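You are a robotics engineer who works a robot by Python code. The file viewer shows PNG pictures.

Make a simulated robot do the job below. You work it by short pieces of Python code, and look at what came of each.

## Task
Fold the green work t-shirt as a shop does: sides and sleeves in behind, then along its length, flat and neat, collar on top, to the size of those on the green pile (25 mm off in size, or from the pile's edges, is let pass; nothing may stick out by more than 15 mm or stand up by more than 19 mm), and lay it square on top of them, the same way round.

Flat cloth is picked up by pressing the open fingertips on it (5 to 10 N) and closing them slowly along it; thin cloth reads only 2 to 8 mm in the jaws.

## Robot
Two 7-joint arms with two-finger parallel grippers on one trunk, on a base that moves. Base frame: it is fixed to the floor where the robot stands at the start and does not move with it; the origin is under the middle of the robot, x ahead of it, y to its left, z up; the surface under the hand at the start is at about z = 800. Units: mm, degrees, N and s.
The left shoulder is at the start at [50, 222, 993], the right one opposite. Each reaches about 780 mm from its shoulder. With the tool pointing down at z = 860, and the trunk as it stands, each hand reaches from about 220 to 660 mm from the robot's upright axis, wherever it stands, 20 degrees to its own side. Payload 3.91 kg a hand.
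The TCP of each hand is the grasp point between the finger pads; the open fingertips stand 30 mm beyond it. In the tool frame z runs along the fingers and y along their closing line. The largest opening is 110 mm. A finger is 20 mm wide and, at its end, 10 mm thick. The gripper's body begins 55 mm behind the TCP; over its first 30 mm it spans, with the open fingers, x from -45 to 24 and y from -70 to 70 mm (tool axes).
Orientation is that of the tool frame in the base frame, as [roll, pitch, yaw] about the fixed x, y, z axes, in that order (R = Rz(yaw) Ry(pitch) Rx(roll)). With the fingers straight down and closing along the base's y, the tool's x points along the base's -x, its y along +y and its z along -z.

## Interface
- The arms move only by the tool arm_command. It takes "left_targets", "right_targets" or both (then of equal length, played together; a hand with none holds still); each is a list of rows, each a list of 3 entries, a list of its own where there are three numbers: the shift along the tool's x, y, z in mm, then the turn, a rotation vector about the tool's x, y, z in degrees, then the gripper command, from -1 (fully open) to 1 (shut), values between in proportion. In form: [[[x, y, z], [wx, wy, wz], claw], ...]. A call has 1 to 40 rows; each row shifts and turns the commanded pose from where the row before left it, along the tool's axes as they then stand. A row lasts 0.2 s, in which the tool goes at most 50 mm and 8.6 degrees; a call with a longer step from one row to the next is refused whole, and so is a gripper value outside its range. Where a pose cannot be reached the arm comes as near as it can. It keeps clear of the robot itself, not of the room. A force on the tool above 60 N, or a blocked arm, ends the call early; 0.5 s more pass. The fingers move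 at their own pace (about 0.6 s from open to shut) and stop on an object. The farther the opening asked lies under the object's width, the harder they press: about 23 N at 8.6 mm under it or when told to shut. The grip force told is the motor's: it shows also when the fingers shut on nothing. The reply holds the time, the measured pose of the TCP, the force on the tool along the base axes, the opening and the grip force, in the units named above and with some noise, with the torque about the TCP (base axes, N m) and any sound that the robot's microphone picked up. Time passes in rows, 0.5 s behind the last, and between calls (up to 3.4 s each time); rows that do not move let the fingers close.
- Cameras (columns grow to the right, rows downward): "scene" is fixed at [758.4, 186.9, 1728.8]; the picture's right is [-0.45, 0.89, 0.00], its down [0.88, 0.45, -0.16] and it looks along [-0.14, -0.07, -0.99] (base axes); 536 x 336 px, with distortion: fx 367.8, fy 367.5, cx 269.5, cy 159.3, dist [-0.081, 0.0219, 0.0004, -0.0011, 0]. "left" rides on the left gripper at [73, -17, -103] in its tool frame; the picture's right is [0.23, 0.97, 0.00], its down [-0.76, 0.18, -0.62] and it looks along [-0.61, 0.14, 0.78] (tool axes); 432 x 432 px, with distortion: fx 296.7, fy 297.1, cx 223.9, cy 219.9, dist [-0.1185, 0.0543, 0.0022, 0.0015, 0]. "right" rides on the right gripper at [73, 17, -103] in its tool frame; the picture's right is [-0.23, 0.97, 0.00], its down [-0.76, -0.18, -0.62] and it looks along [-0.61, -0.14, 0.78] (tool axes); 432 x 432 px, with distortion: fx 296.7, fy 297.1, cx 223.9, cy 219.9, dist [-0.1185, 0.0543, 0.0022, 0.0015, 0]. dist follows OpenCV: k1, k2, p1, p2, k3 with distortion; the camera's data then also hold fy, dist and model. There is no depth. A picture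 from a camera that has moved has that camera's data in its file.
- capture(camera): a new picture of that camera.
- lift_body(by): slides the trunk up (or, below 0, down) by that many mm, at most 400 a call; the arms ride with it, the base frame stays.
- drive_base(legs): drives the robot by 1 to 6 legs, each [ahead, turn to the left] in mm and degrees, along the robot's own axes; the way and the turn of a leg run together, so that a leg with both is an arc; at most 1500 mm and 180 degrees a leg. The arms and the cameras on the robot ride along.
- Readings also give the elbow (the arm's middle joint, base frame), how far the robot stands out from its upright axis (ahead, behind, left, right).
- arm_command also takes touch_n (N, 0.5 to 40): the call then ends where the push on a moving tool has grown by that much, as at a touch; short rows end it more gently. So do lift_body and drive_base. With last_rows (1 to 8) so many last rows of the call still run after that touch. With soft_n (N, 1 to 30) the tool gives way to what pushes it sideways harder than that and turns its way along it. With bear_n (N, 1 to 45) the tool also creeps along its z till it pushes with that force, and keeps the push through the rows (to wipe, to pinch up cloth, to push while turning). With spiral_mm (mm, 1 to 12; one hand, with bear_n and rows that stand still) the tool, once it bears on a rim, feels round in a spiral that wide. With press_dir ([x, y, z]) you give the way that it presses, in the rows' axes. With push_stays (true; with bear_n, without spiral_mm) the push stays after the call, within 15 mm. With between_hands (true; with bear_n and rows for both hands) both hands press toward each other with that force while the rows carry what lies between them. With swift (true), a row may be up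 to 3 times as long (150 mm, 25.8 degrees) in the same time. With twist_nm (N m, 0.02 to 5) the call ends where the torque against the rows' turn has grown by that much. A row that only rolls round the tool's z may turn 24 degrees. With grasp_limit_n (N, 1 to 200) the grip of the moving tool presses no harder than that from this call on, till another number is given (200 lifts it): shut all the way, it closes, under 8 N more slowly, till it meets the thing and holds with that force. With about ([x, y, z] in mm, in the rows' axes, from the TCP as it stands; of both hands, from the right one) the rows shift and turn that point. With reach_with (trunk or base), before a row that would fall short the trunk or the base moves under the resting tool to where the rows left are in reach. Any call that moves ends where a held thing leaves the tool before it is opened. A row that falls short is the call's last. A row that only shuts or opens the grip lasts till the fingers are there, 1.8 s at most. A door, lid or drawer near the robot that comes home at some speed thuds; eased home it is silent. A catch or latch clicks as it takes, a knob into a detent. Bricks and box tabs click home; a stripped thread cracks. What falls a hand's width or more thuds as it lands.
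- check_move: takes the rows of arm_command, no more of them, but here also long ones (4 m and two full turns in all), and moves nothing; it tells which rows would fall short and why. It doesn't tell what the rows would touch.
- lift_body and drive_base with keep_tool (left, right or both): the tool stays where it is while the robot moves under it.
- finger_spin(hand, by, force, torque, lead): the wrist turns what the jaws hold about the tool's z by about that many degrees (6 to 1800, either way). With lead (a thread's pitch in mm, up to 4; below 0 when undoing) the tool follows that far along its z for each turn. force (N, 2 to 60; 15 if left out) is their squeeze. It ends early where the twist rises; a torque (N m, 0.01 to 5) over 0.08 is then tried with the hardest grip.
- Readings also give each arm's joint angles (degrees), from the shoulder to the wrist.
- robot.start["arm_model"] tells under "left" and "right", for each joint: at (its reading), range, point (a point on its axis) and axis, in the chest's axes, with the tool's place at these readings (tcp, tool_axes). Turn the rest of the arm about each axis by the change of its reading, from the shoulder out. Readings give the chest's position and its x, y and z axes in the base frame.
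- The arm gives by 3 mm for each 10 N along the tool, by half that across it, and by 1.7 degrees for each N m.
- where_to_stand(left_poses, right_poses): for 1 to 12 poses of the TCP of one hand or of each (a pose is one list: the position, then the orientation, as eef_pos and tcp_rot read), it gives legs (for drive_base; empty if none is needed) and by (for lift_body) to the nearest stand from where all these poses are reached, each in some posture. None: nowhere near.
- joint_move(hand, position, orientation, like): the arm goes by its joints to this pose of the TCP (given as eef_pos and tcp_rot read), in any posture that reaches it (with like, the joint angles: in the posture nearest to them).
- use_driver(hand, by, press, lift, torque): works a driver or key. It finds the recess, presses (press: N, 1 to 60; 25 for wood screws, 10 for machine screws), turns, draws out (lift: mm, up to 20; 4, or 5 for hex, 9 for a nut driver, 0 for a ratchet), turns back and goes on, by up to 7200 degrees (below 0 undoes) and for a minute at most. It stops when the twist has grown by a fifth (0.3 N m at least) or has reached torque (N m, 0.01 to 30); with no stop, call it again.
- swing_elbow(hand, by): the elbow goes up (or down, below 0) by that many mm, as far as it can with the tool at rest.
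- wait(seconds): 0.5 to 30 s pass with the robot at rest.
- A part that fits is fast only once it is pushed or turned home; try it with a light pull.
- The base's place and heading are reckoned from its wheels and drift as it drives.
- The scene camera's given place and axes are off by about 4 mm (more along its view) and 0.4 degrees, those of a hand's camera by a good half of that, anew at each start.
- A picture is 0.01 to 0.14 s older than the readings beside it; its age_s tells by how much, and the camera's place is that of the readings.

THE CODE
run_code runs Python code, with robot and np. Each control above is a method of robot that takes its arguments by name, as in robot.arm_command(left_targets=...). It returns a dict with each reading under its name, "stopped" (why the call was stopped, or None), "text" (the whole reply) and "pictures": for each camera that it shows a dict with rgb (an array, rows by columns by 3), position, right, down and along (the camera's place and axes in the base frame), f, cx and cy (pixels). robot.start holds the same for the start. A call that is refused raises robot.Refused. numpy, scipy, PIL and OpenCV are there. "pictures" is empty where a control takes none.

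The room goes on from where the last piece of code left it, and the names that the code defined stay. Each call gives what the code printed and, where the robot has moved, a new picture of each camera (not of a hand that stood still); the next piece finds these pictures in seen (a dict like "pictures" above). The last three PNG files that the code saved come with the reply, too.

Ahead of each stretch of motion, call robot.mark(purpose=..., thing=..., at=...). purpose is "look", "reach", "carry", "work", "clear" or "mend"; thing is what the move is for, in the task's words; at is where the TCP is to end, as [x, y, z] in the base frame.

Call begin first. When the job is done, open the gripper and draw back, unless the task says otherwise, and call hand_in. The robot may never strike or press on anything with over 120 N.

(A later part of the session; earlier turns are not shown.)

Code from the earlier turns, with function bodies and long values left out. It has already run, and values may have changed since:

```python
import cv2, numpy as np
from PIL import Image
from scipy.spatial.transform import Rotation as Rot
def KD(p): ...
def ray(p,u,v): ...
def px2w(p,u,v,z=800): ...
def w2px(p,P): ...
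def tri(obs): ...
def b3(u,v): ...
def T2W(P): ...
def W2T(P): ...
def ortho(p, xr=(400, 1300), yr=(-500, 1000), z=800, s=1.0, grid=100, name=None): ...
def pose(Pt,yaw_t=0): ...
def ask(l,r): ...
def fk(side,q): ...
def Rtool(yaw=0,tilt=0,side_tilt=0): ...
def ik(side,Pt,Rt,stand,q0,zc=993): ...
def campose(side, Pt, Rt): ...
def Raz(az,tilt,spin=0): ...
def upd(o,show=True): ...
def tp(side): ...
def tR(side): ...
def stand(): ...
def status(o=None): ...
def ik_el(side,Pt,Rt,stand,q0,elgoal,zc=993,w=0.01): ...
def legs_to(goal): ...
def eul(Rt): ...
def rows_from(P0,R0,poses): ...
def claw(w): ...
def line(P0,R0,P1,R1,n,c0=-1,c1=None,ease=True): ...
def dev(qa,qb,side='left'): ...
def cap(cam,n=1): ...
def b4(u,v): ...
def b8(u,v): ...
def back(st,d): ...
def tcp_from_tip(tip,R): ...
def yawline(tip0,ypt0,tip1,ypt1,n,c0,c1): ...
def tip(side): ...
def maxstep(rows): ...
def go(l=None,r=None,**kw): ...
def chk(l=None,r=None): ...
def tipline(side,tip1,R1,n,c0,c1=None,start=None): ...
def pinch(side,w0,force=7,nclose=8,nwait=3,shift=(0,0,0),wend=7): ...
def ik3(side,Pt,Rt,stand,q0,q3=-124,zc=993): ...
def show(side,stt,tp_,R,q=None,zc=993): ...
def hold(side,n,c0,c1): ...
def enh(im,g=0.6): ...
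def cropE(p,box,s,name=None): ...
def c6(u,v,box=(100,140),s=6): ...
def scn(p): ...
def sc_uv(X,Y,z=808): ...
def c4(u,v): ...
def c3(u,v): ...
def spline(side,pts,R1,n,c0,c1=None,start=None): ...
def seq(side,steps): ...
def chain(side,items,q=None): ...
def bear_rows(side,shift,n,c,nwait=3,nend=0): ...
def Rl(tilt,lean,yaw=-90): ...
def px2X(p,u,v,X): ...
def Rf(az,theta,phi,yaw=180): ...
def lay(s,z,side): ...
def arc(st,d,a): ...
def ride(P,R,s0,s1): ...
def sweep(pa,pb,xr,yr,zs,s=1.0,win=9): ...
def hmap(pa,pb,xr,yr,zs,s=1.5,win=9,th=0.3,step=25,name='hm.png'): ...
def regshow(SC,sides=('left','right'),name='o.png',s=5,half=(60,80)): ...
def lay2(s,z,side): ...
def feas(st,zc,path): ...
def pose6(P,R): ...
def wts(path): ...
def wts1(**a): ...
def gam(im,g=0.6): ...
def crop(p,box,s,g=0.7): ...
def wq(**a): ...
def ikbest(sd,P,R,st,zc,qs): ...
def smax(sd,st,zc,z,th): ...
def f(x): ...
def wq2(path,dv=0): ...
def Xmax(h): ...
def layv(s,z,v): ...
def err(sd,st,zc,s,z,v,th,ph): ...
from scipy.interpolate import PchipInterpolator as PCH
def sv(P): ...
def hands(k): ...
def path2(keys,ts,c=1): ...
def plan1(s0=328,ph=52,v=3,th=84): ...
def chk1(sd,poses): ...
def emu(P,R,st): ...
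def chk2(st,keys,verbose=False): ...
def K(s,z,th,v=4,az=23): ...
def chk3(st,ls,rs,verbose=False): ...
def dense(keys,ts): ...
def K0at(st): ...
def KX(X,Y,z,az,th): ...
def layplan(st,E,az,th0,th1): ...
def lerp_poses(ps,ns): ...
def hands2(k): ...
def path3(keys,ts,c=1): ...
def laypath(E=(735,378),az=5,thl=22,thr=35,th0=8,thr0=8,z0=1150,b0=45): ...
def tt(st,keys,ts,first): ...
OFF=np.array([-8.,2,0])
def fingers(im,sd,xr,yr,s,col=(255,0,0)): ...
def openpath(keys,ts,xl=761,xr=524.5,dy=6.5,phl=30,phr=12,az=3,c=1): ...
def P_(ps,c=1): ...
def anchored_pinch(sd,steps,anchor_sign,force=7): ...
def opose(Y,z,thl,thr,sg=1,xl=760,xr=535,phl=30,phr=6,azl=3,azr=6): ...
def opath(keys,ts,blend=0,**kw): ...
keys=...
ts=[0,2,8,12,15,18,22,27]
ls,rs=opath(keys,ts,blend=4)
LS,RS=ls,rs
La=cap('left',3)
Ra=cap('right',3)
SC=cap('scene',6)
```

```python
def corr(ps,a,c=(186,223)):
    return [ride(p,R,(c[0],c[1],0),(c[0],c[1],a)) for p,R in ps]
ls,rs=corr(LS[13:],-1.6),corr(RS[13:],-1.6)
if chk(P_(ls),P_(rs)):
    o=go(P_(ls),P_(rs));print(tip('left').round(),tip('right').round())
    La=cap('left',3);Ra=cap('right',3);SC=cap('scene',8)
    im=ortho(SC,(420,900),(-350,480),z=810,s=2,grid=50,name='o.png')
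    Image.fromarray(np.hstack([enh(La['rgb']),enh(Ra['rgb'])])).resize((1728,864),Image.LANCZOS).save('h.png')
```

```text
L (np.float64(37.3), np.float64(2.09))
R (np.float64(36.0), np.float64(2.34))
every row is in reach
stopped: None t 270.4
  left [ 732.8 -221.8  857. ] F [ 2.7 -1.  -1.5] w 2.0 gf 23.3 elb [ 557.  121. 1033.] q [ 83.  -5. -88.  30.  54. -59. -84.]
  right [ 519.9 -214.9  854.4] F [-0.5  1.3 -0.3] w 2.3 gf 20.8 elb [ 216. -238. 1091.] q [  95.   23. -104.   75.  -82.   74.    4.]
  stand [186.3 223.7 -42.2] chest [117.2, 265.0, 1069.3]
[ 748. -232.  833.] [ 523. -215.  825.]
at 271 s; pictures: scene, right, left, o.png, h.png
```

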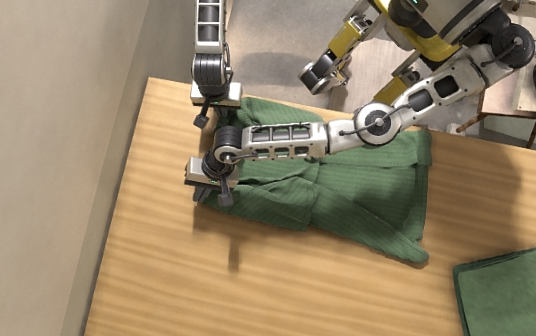

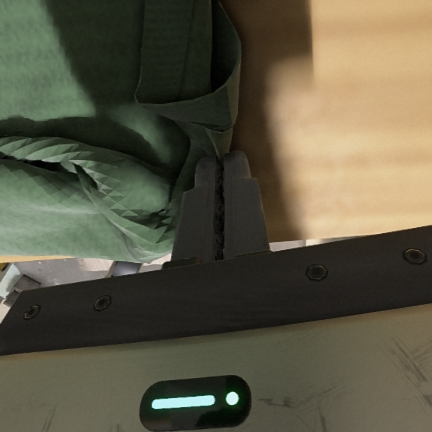

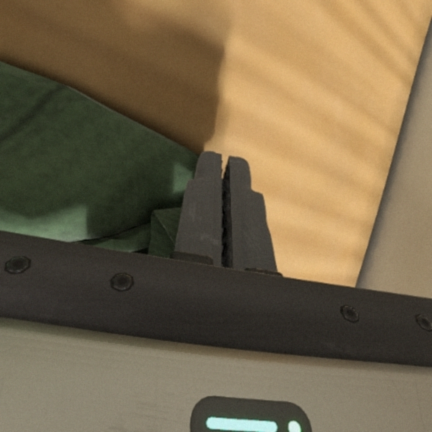

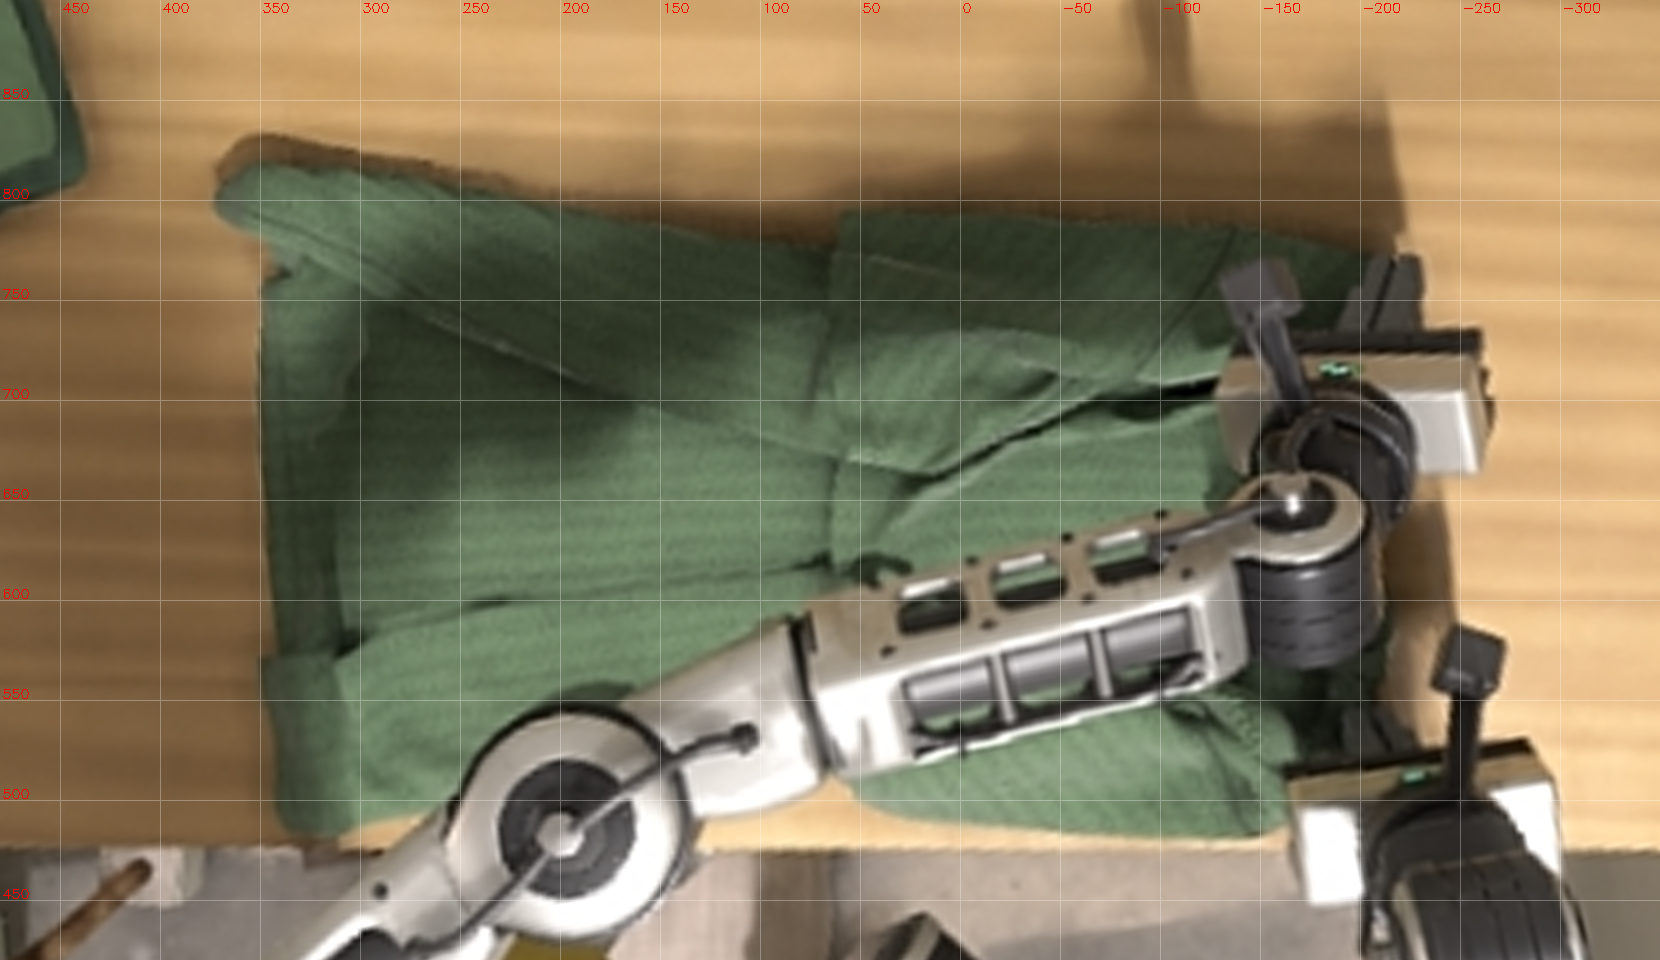

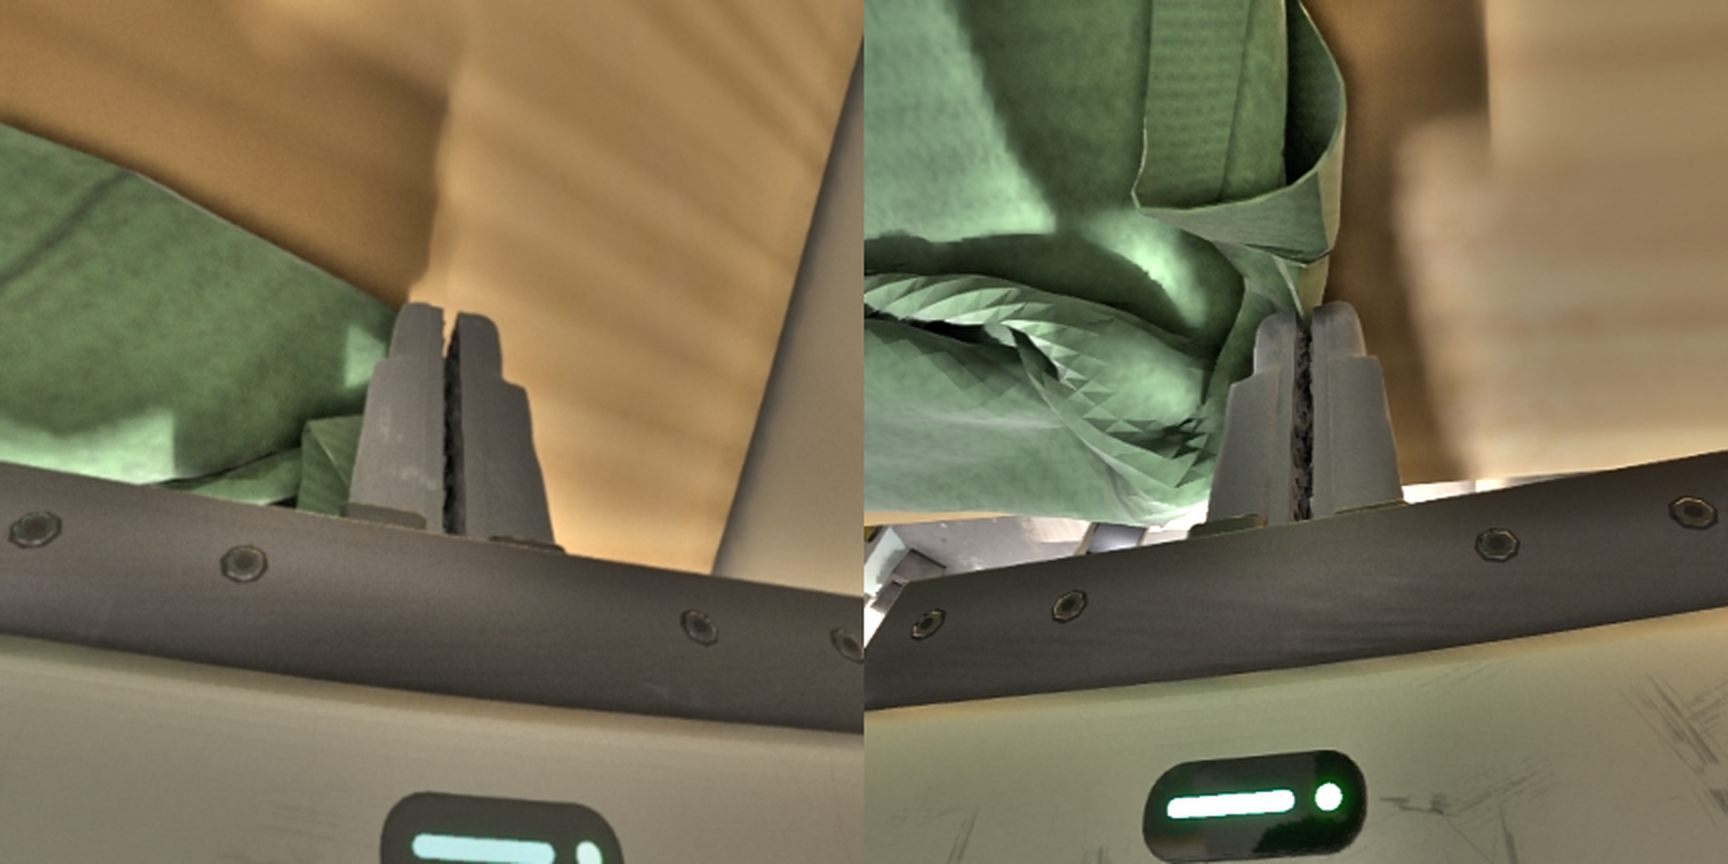

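```python
tl=tip('left');tr=tip('right');A0=tR('left');B0=tR('right')
A1=Rf(1,-33,28);A2=Rf(-20,-15,28);B2=Rf(-15,0,12)
l=seq('left',[(tl+[0,-6,-10],A0,2,20),(tl+[-3,-26,-8],A1,2,22),(tl+[-12,-15,45],A1,2,30),([690,-90,940],A2,5,40)])
r=seq('right',[(tr+[0,-8,-13],B0,2,22),(tr+[2,-48,-15],B0,2,24),(tr+[0,-50,40],B0,2,30),([430,-270,940],B2,5,40)])
if chk(l,r):
    robot.mark(purpose='clear',thing='green t-shirt',at=T2W([425,-270,970]).round().tolist())
    go(l,r)
    La=cap('left',3);Ra=cap('right',3);SC=cap('scene',8)
    im=ortho(SC,(420,900),(-350,480),z=810,s=2,grid=50,name='o.png')
    Image.fromarray(np.hstack([enh(La['rgb']),enh(Ra['rgb'])])).resize((1728,864),Image.LANCZOS).save('h.png')
```

```text
L (np.float64(34.7), np.float64(5.52))
R (np.float64(27.5), np.float64(4.09))
every row is in reach
stopped: None t 275.1
  left [678.2 -79.2 964.9] F [ 0.5 -1.  -0.7] w 40.6 gf 0.0 elb [ 659.  275. 1098.] q [ 95.  31. -87.  92.  68. -79. -91.]
  right [ 423.9 -267.9  969.4] F [-0.1  1.3  1.2] w 40.6 gf 0.0 elb [  97. -267. 1139.] q [ 108.   46. -100.   94.  -81.   81.   21.]
  stand [186.3 223.6 -42.2] chest [117.2, 264.8, 1072.3]
at 275 s; pictures: scene, right, left, o.png, h.png
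```

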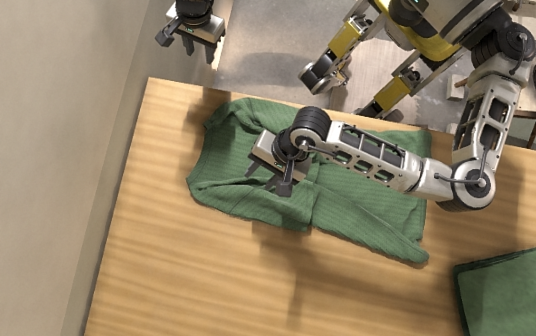

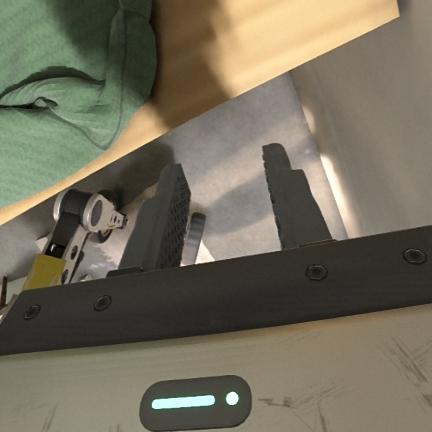

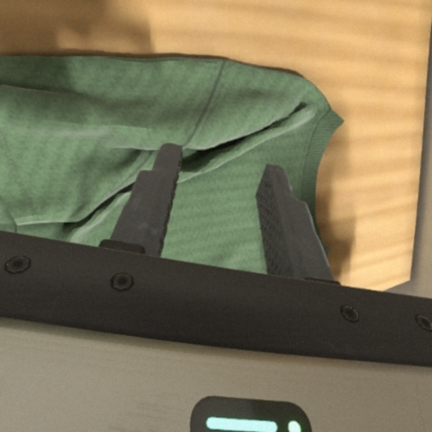

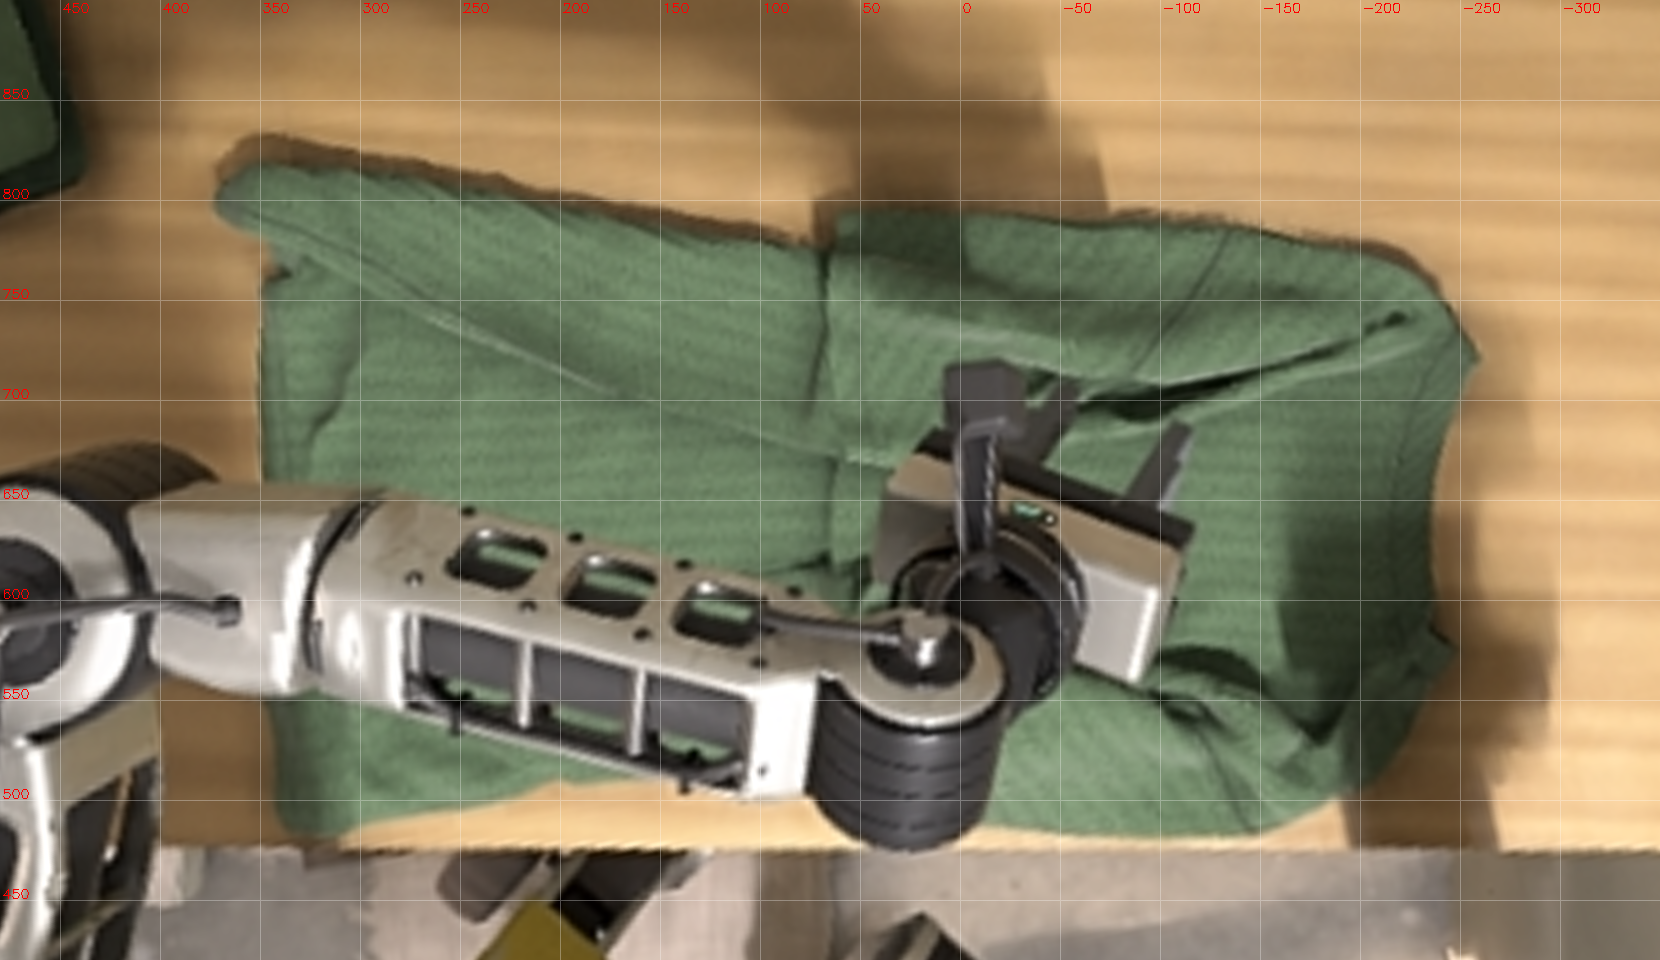

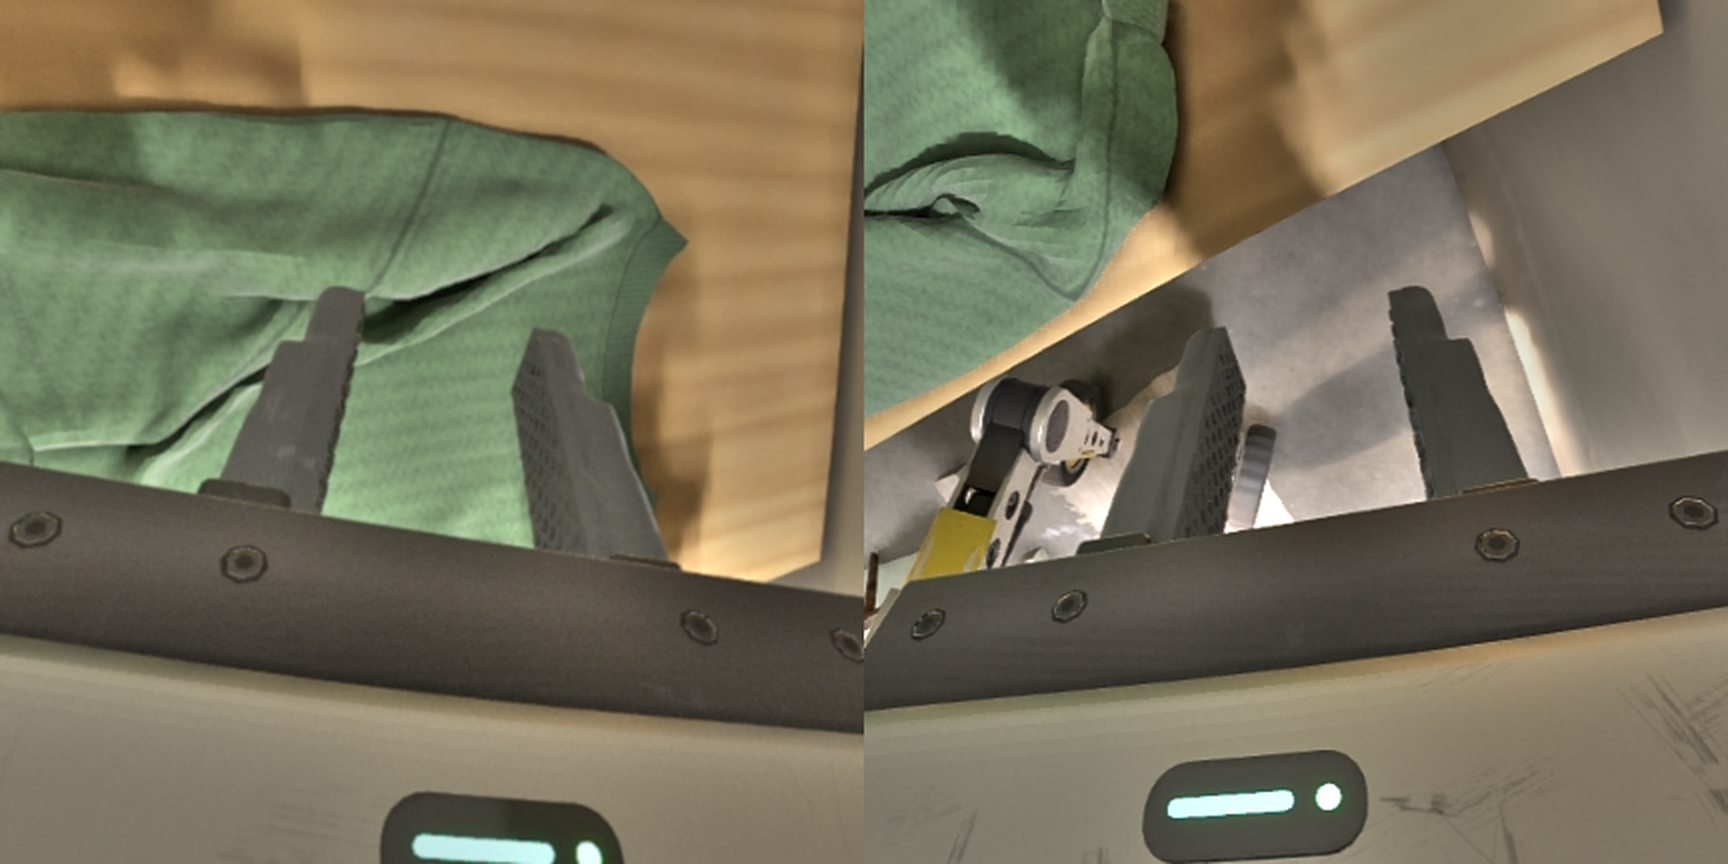

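```python
robot.mark(purpose='mend',thing='green t-shirt, refold sleeves and far flap',at=T2W([660,-40,970]).round().tolist())
o=upd(robot.drive_base(legs=[[0,33]]));print(tip('left').round(),tip('right').round())
La=cap('left',6);Ra=cap('right',6);SC=cap('scene',10)
im=ortho(SC,(420,900),(-350,480),z=810,s=2,grid=50,name='o.png')
Image.fromarray(np.hstack([enh(La['rgb']),enh(Ra['rgb'])])).resize((1728,864),Image.LANCZOS).save('h.png')
regshow(SC,name='r.png')
```

```text
stopped: None t 277.4
  left [762.7 245.6 965. ] F [ 1.  -0.1 -1.4] w 40.6 gf 0.0 elb [ 550.  530. 1098.] q [ 95.  31. -87.  92.  68. -79. -91.]
  right [656.5 -52.7 969.4] F [-2.3  0.9  1. ] w 40.6 gf 0.0 elb [ 384. -233. 1139.] q [ 108.   46. -100.   94.  -81.   81.   21.]
  stand [189.1 221.8  -8.1] chest [117.2, 264.9, 1072.3]
[778. 242. 939.] [662. -51. 940.]
at 277 s; pictures: scene, right, left, o.png, h.png, r.png
```

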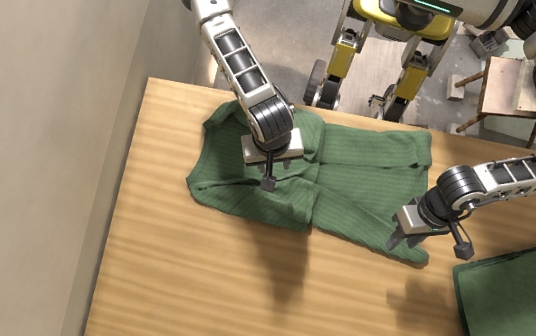

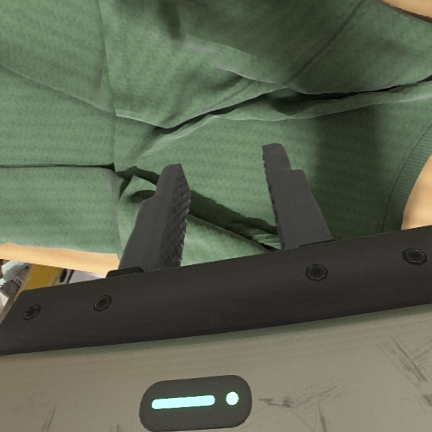

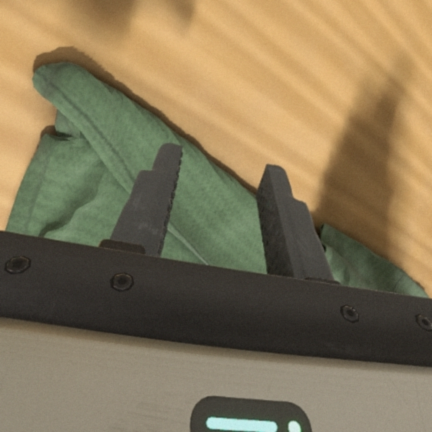

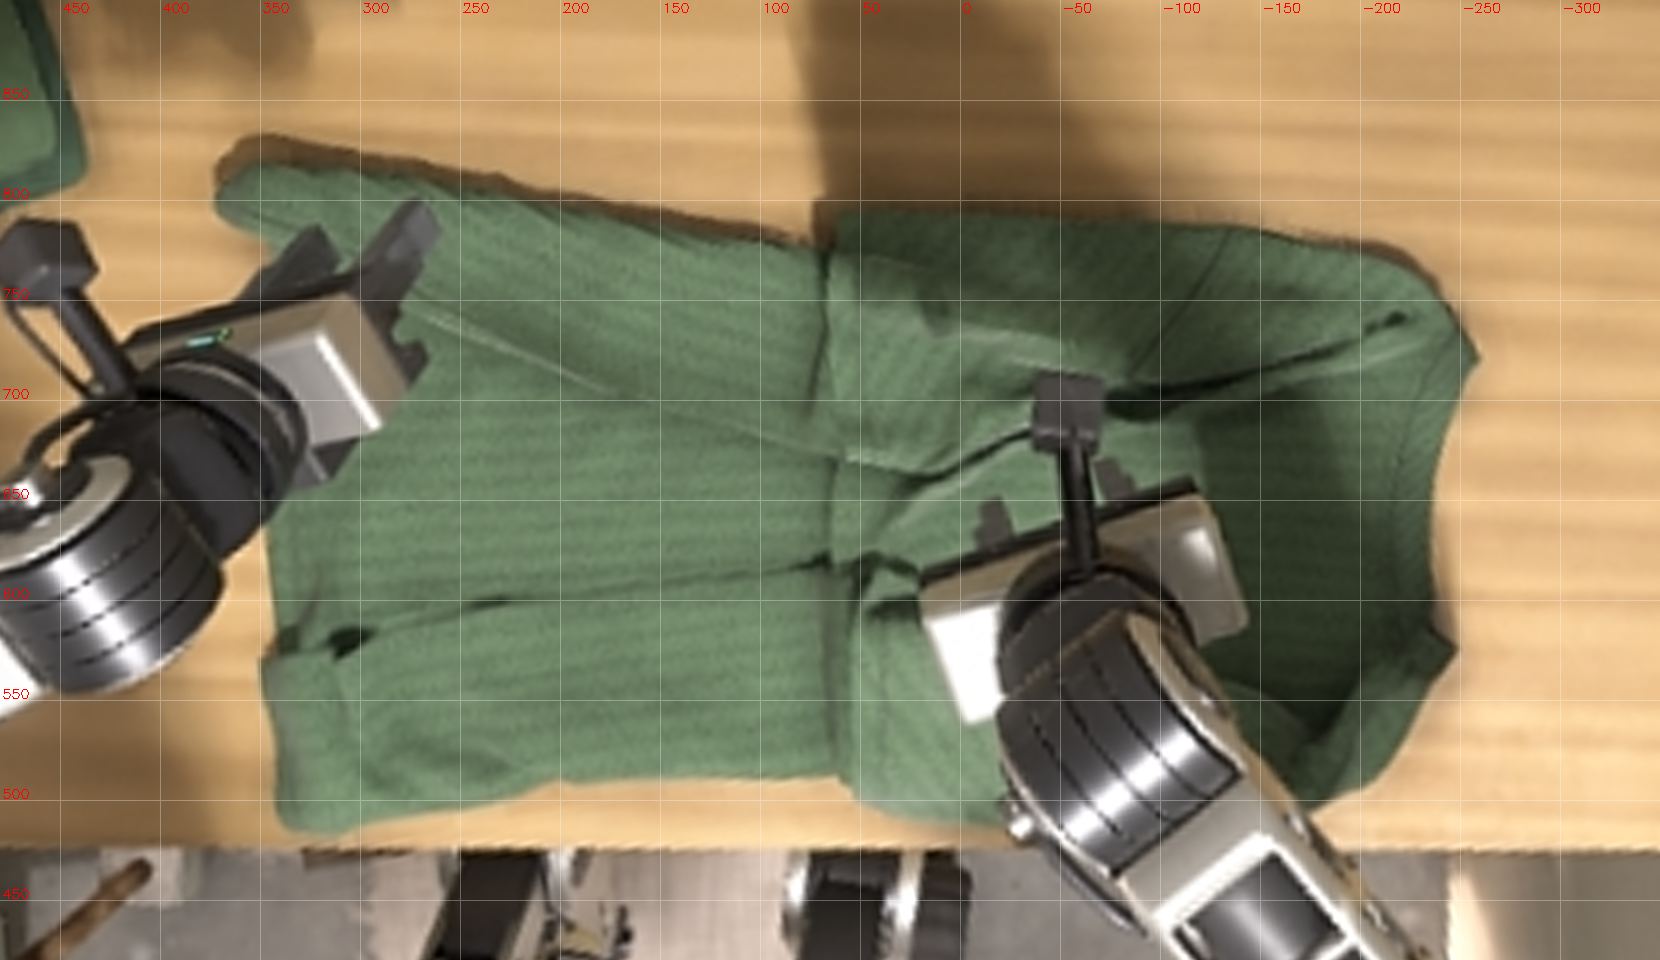

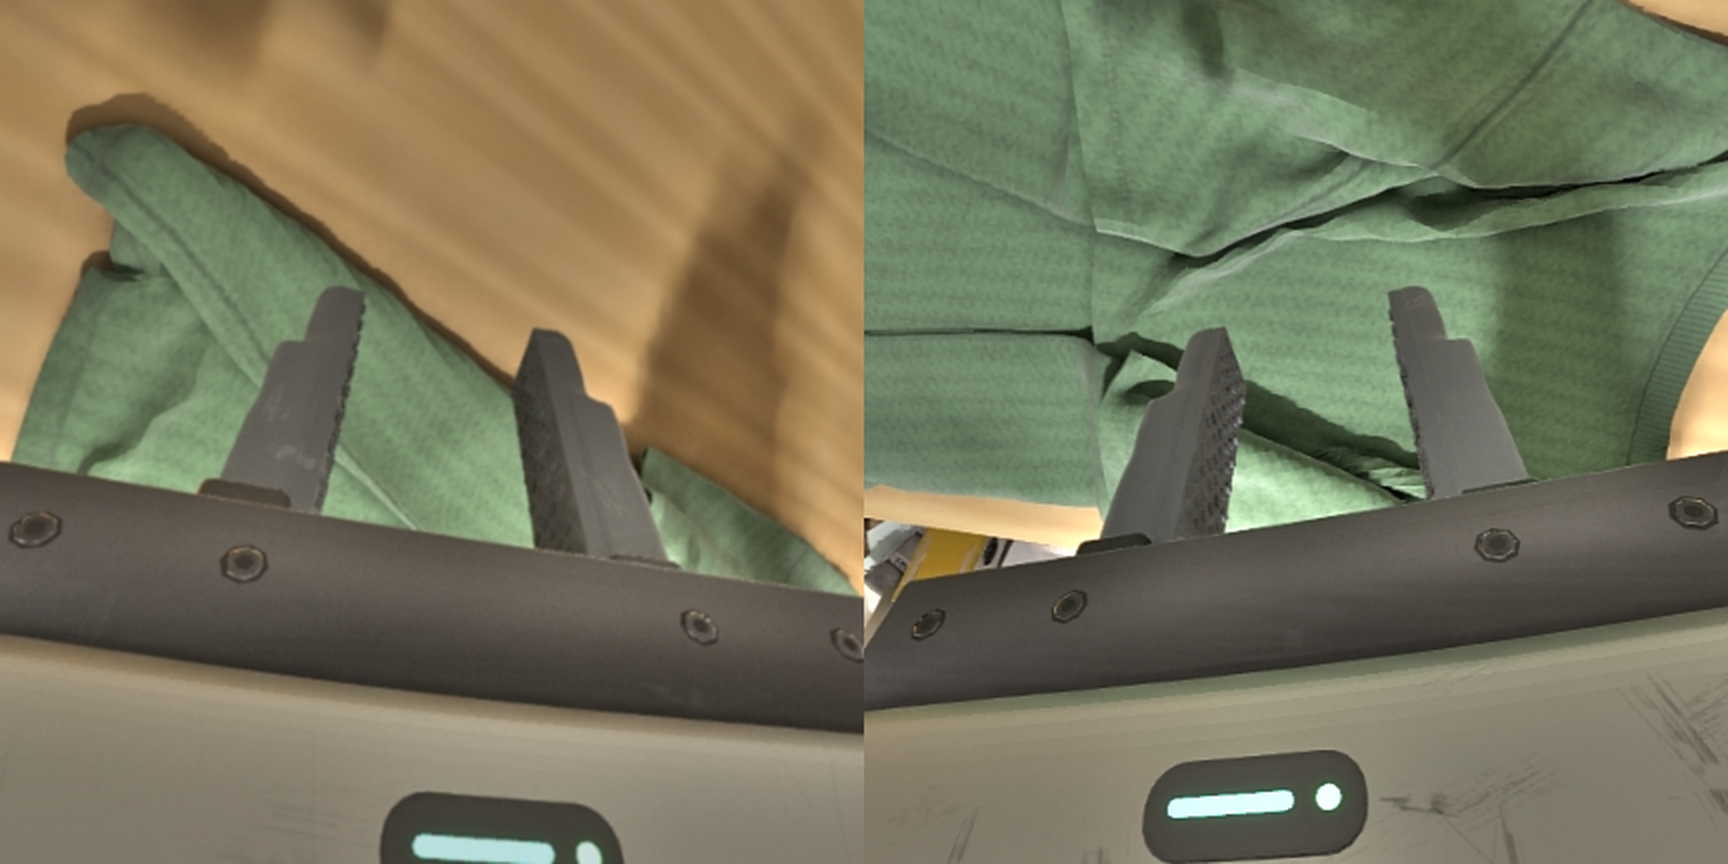

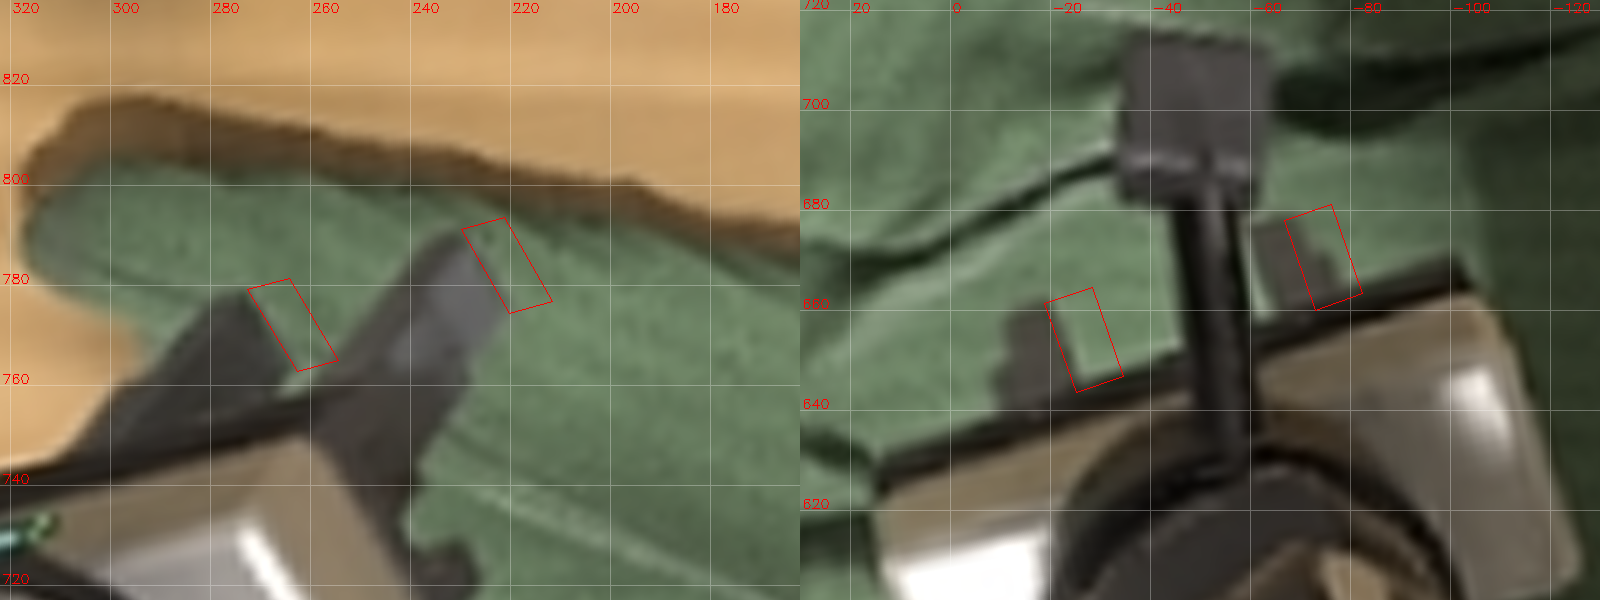

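```python
import inspect
status()
print(OFF)
```

```text
  left [762.7 245.6 965. ] F [ 1.  -0.1 -1.4] w 40.6 gf 0.0 elb [ 550.  530. 1098.] q [ 95.  31. -87.  92.  68. -79. -91.]
  right [656.5 -52.7 969.4] F [-2.3  0.9  1. ] w 40.6 gf 0.0 elb [ 384. -233. 1139.] q [ 108.   46. -100.   94.  -81.   81.   21.]
  stand [189.1 221.8  -8.1] chest [117.2, 264.9, 1072.3]
[-8.  2.  0.]
at 277 s; pictures: none, as the robot has not moved
```

```python
SC=cap('scene',8);LC=cap('left',4);RC=cap('right',4)
im=ortho(scn(SC),(420,1150),(-350,950),z=808,s=1.1,grid=100)
Image.fromarray(gam(im,0.7)).save('a.png')
Image.fromarray(np.hstack([gam(LC['rgb'],.7),gam(RC['rgb'],.7)])).resize((1728,864),Image.LANCZOS).save('b.png')
Image.fromarray(gam(SC['rgb'],.7)).resize((1608,1008),Image.LANCZOS).save('c.png')
```

```text
at 277 s; pictures: a.png, b.png, c.png
```

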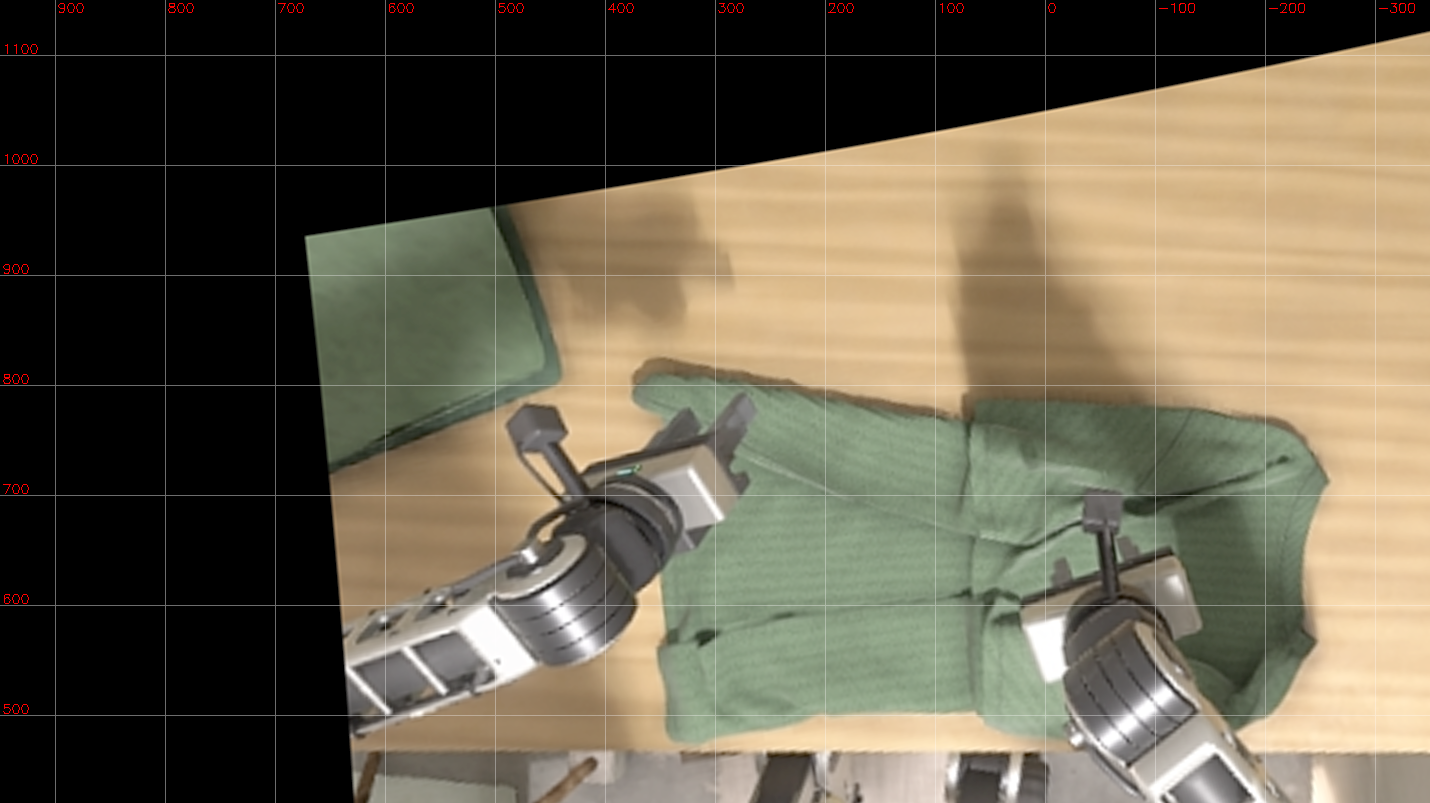

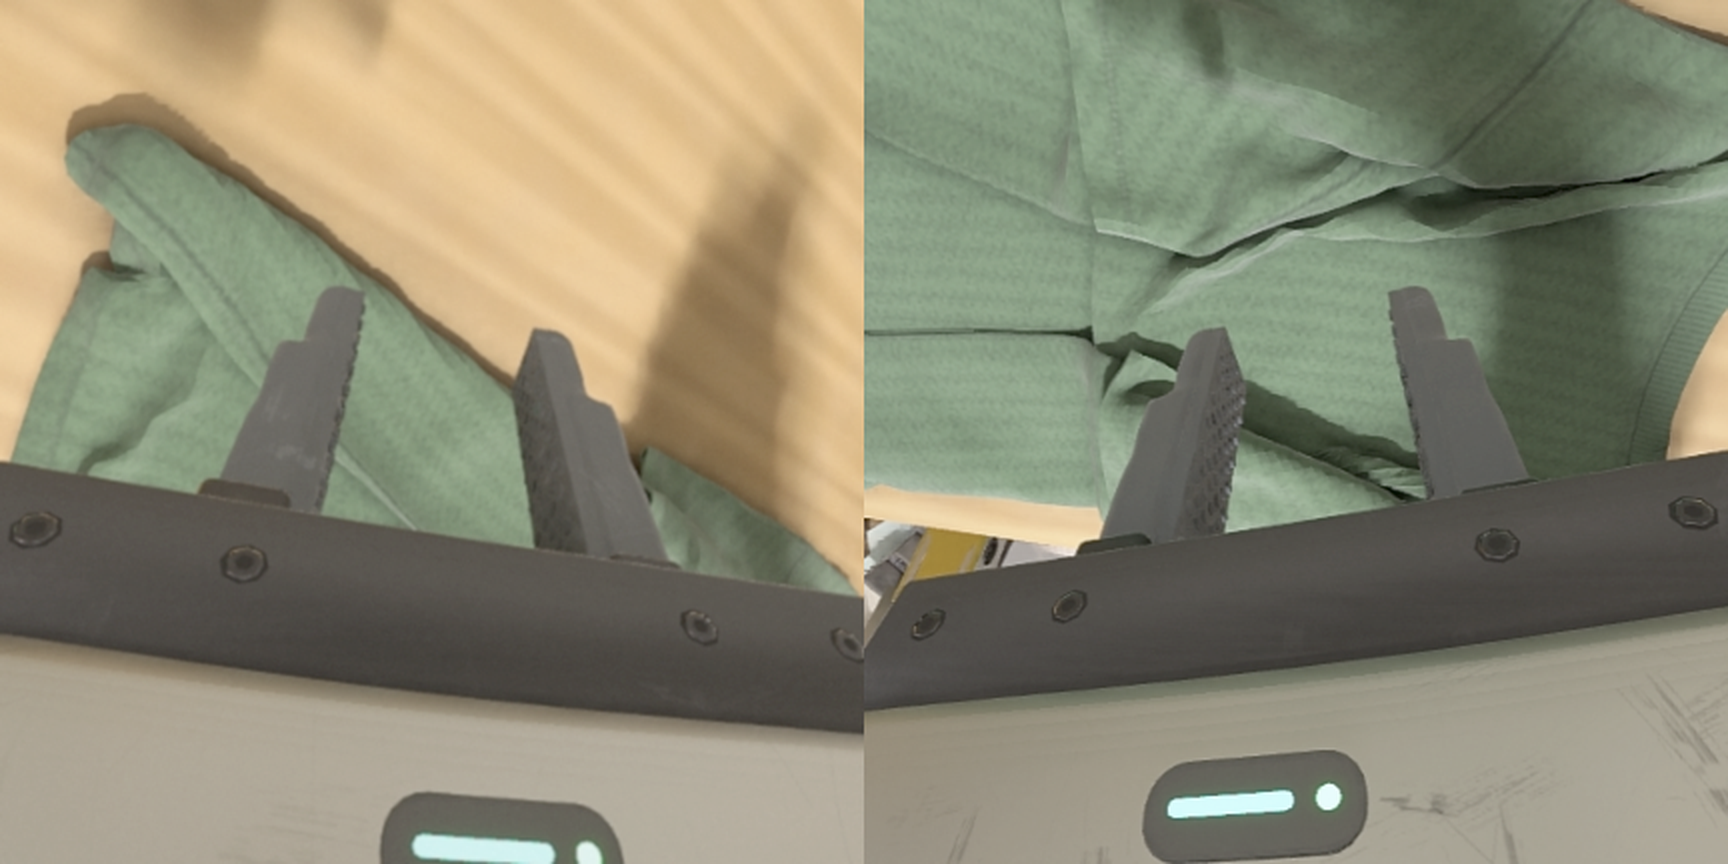

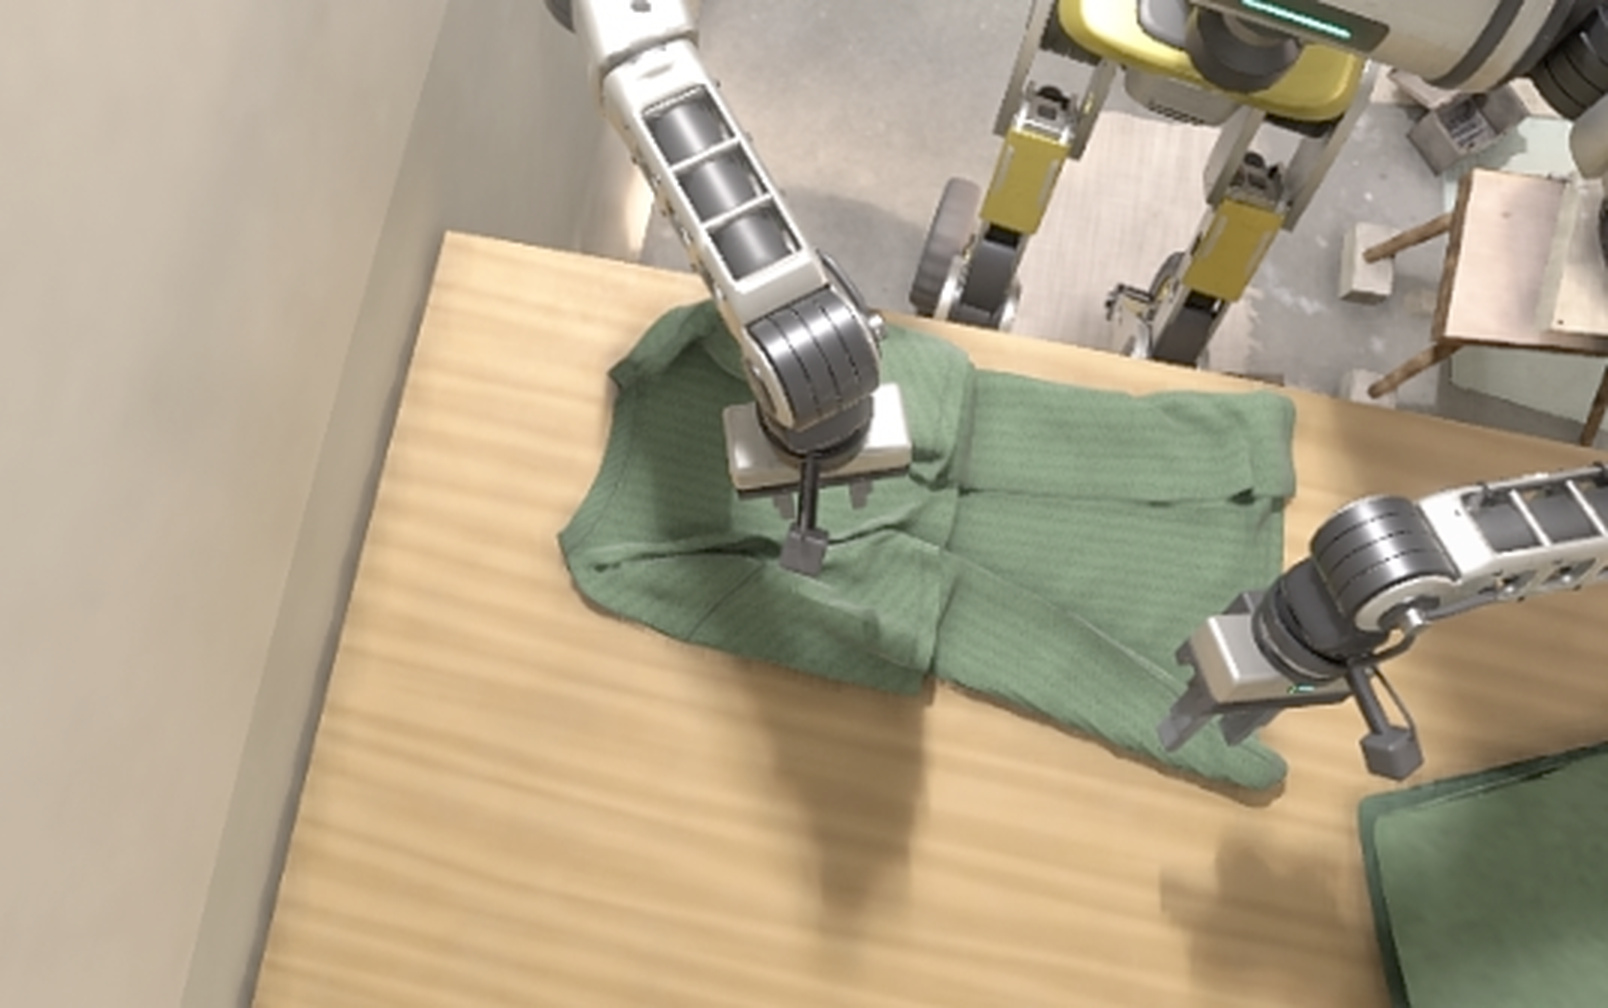

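```python
OFF=np.array([-7.,-6,0])
im=ortho(scn(SC),(440,860),(-300,420),z=808,s=2.2,grid=50)
Image.fromarray(enh(im,0.8)).save('a.png')
im=ortho(RC,(480,860),(-300,200),z=808,s=2.8,grid=50)
Image.fromarray(enh(im,0.8)).save('b.png')
im=ortho(LC,(600,900),(0,450),z=808,s=3,grid=50)
Image.fromarray(enh(im,0.8)).save('c.png')
```

```text
at 277 s; pictures: a.png, b.png, c.png
```

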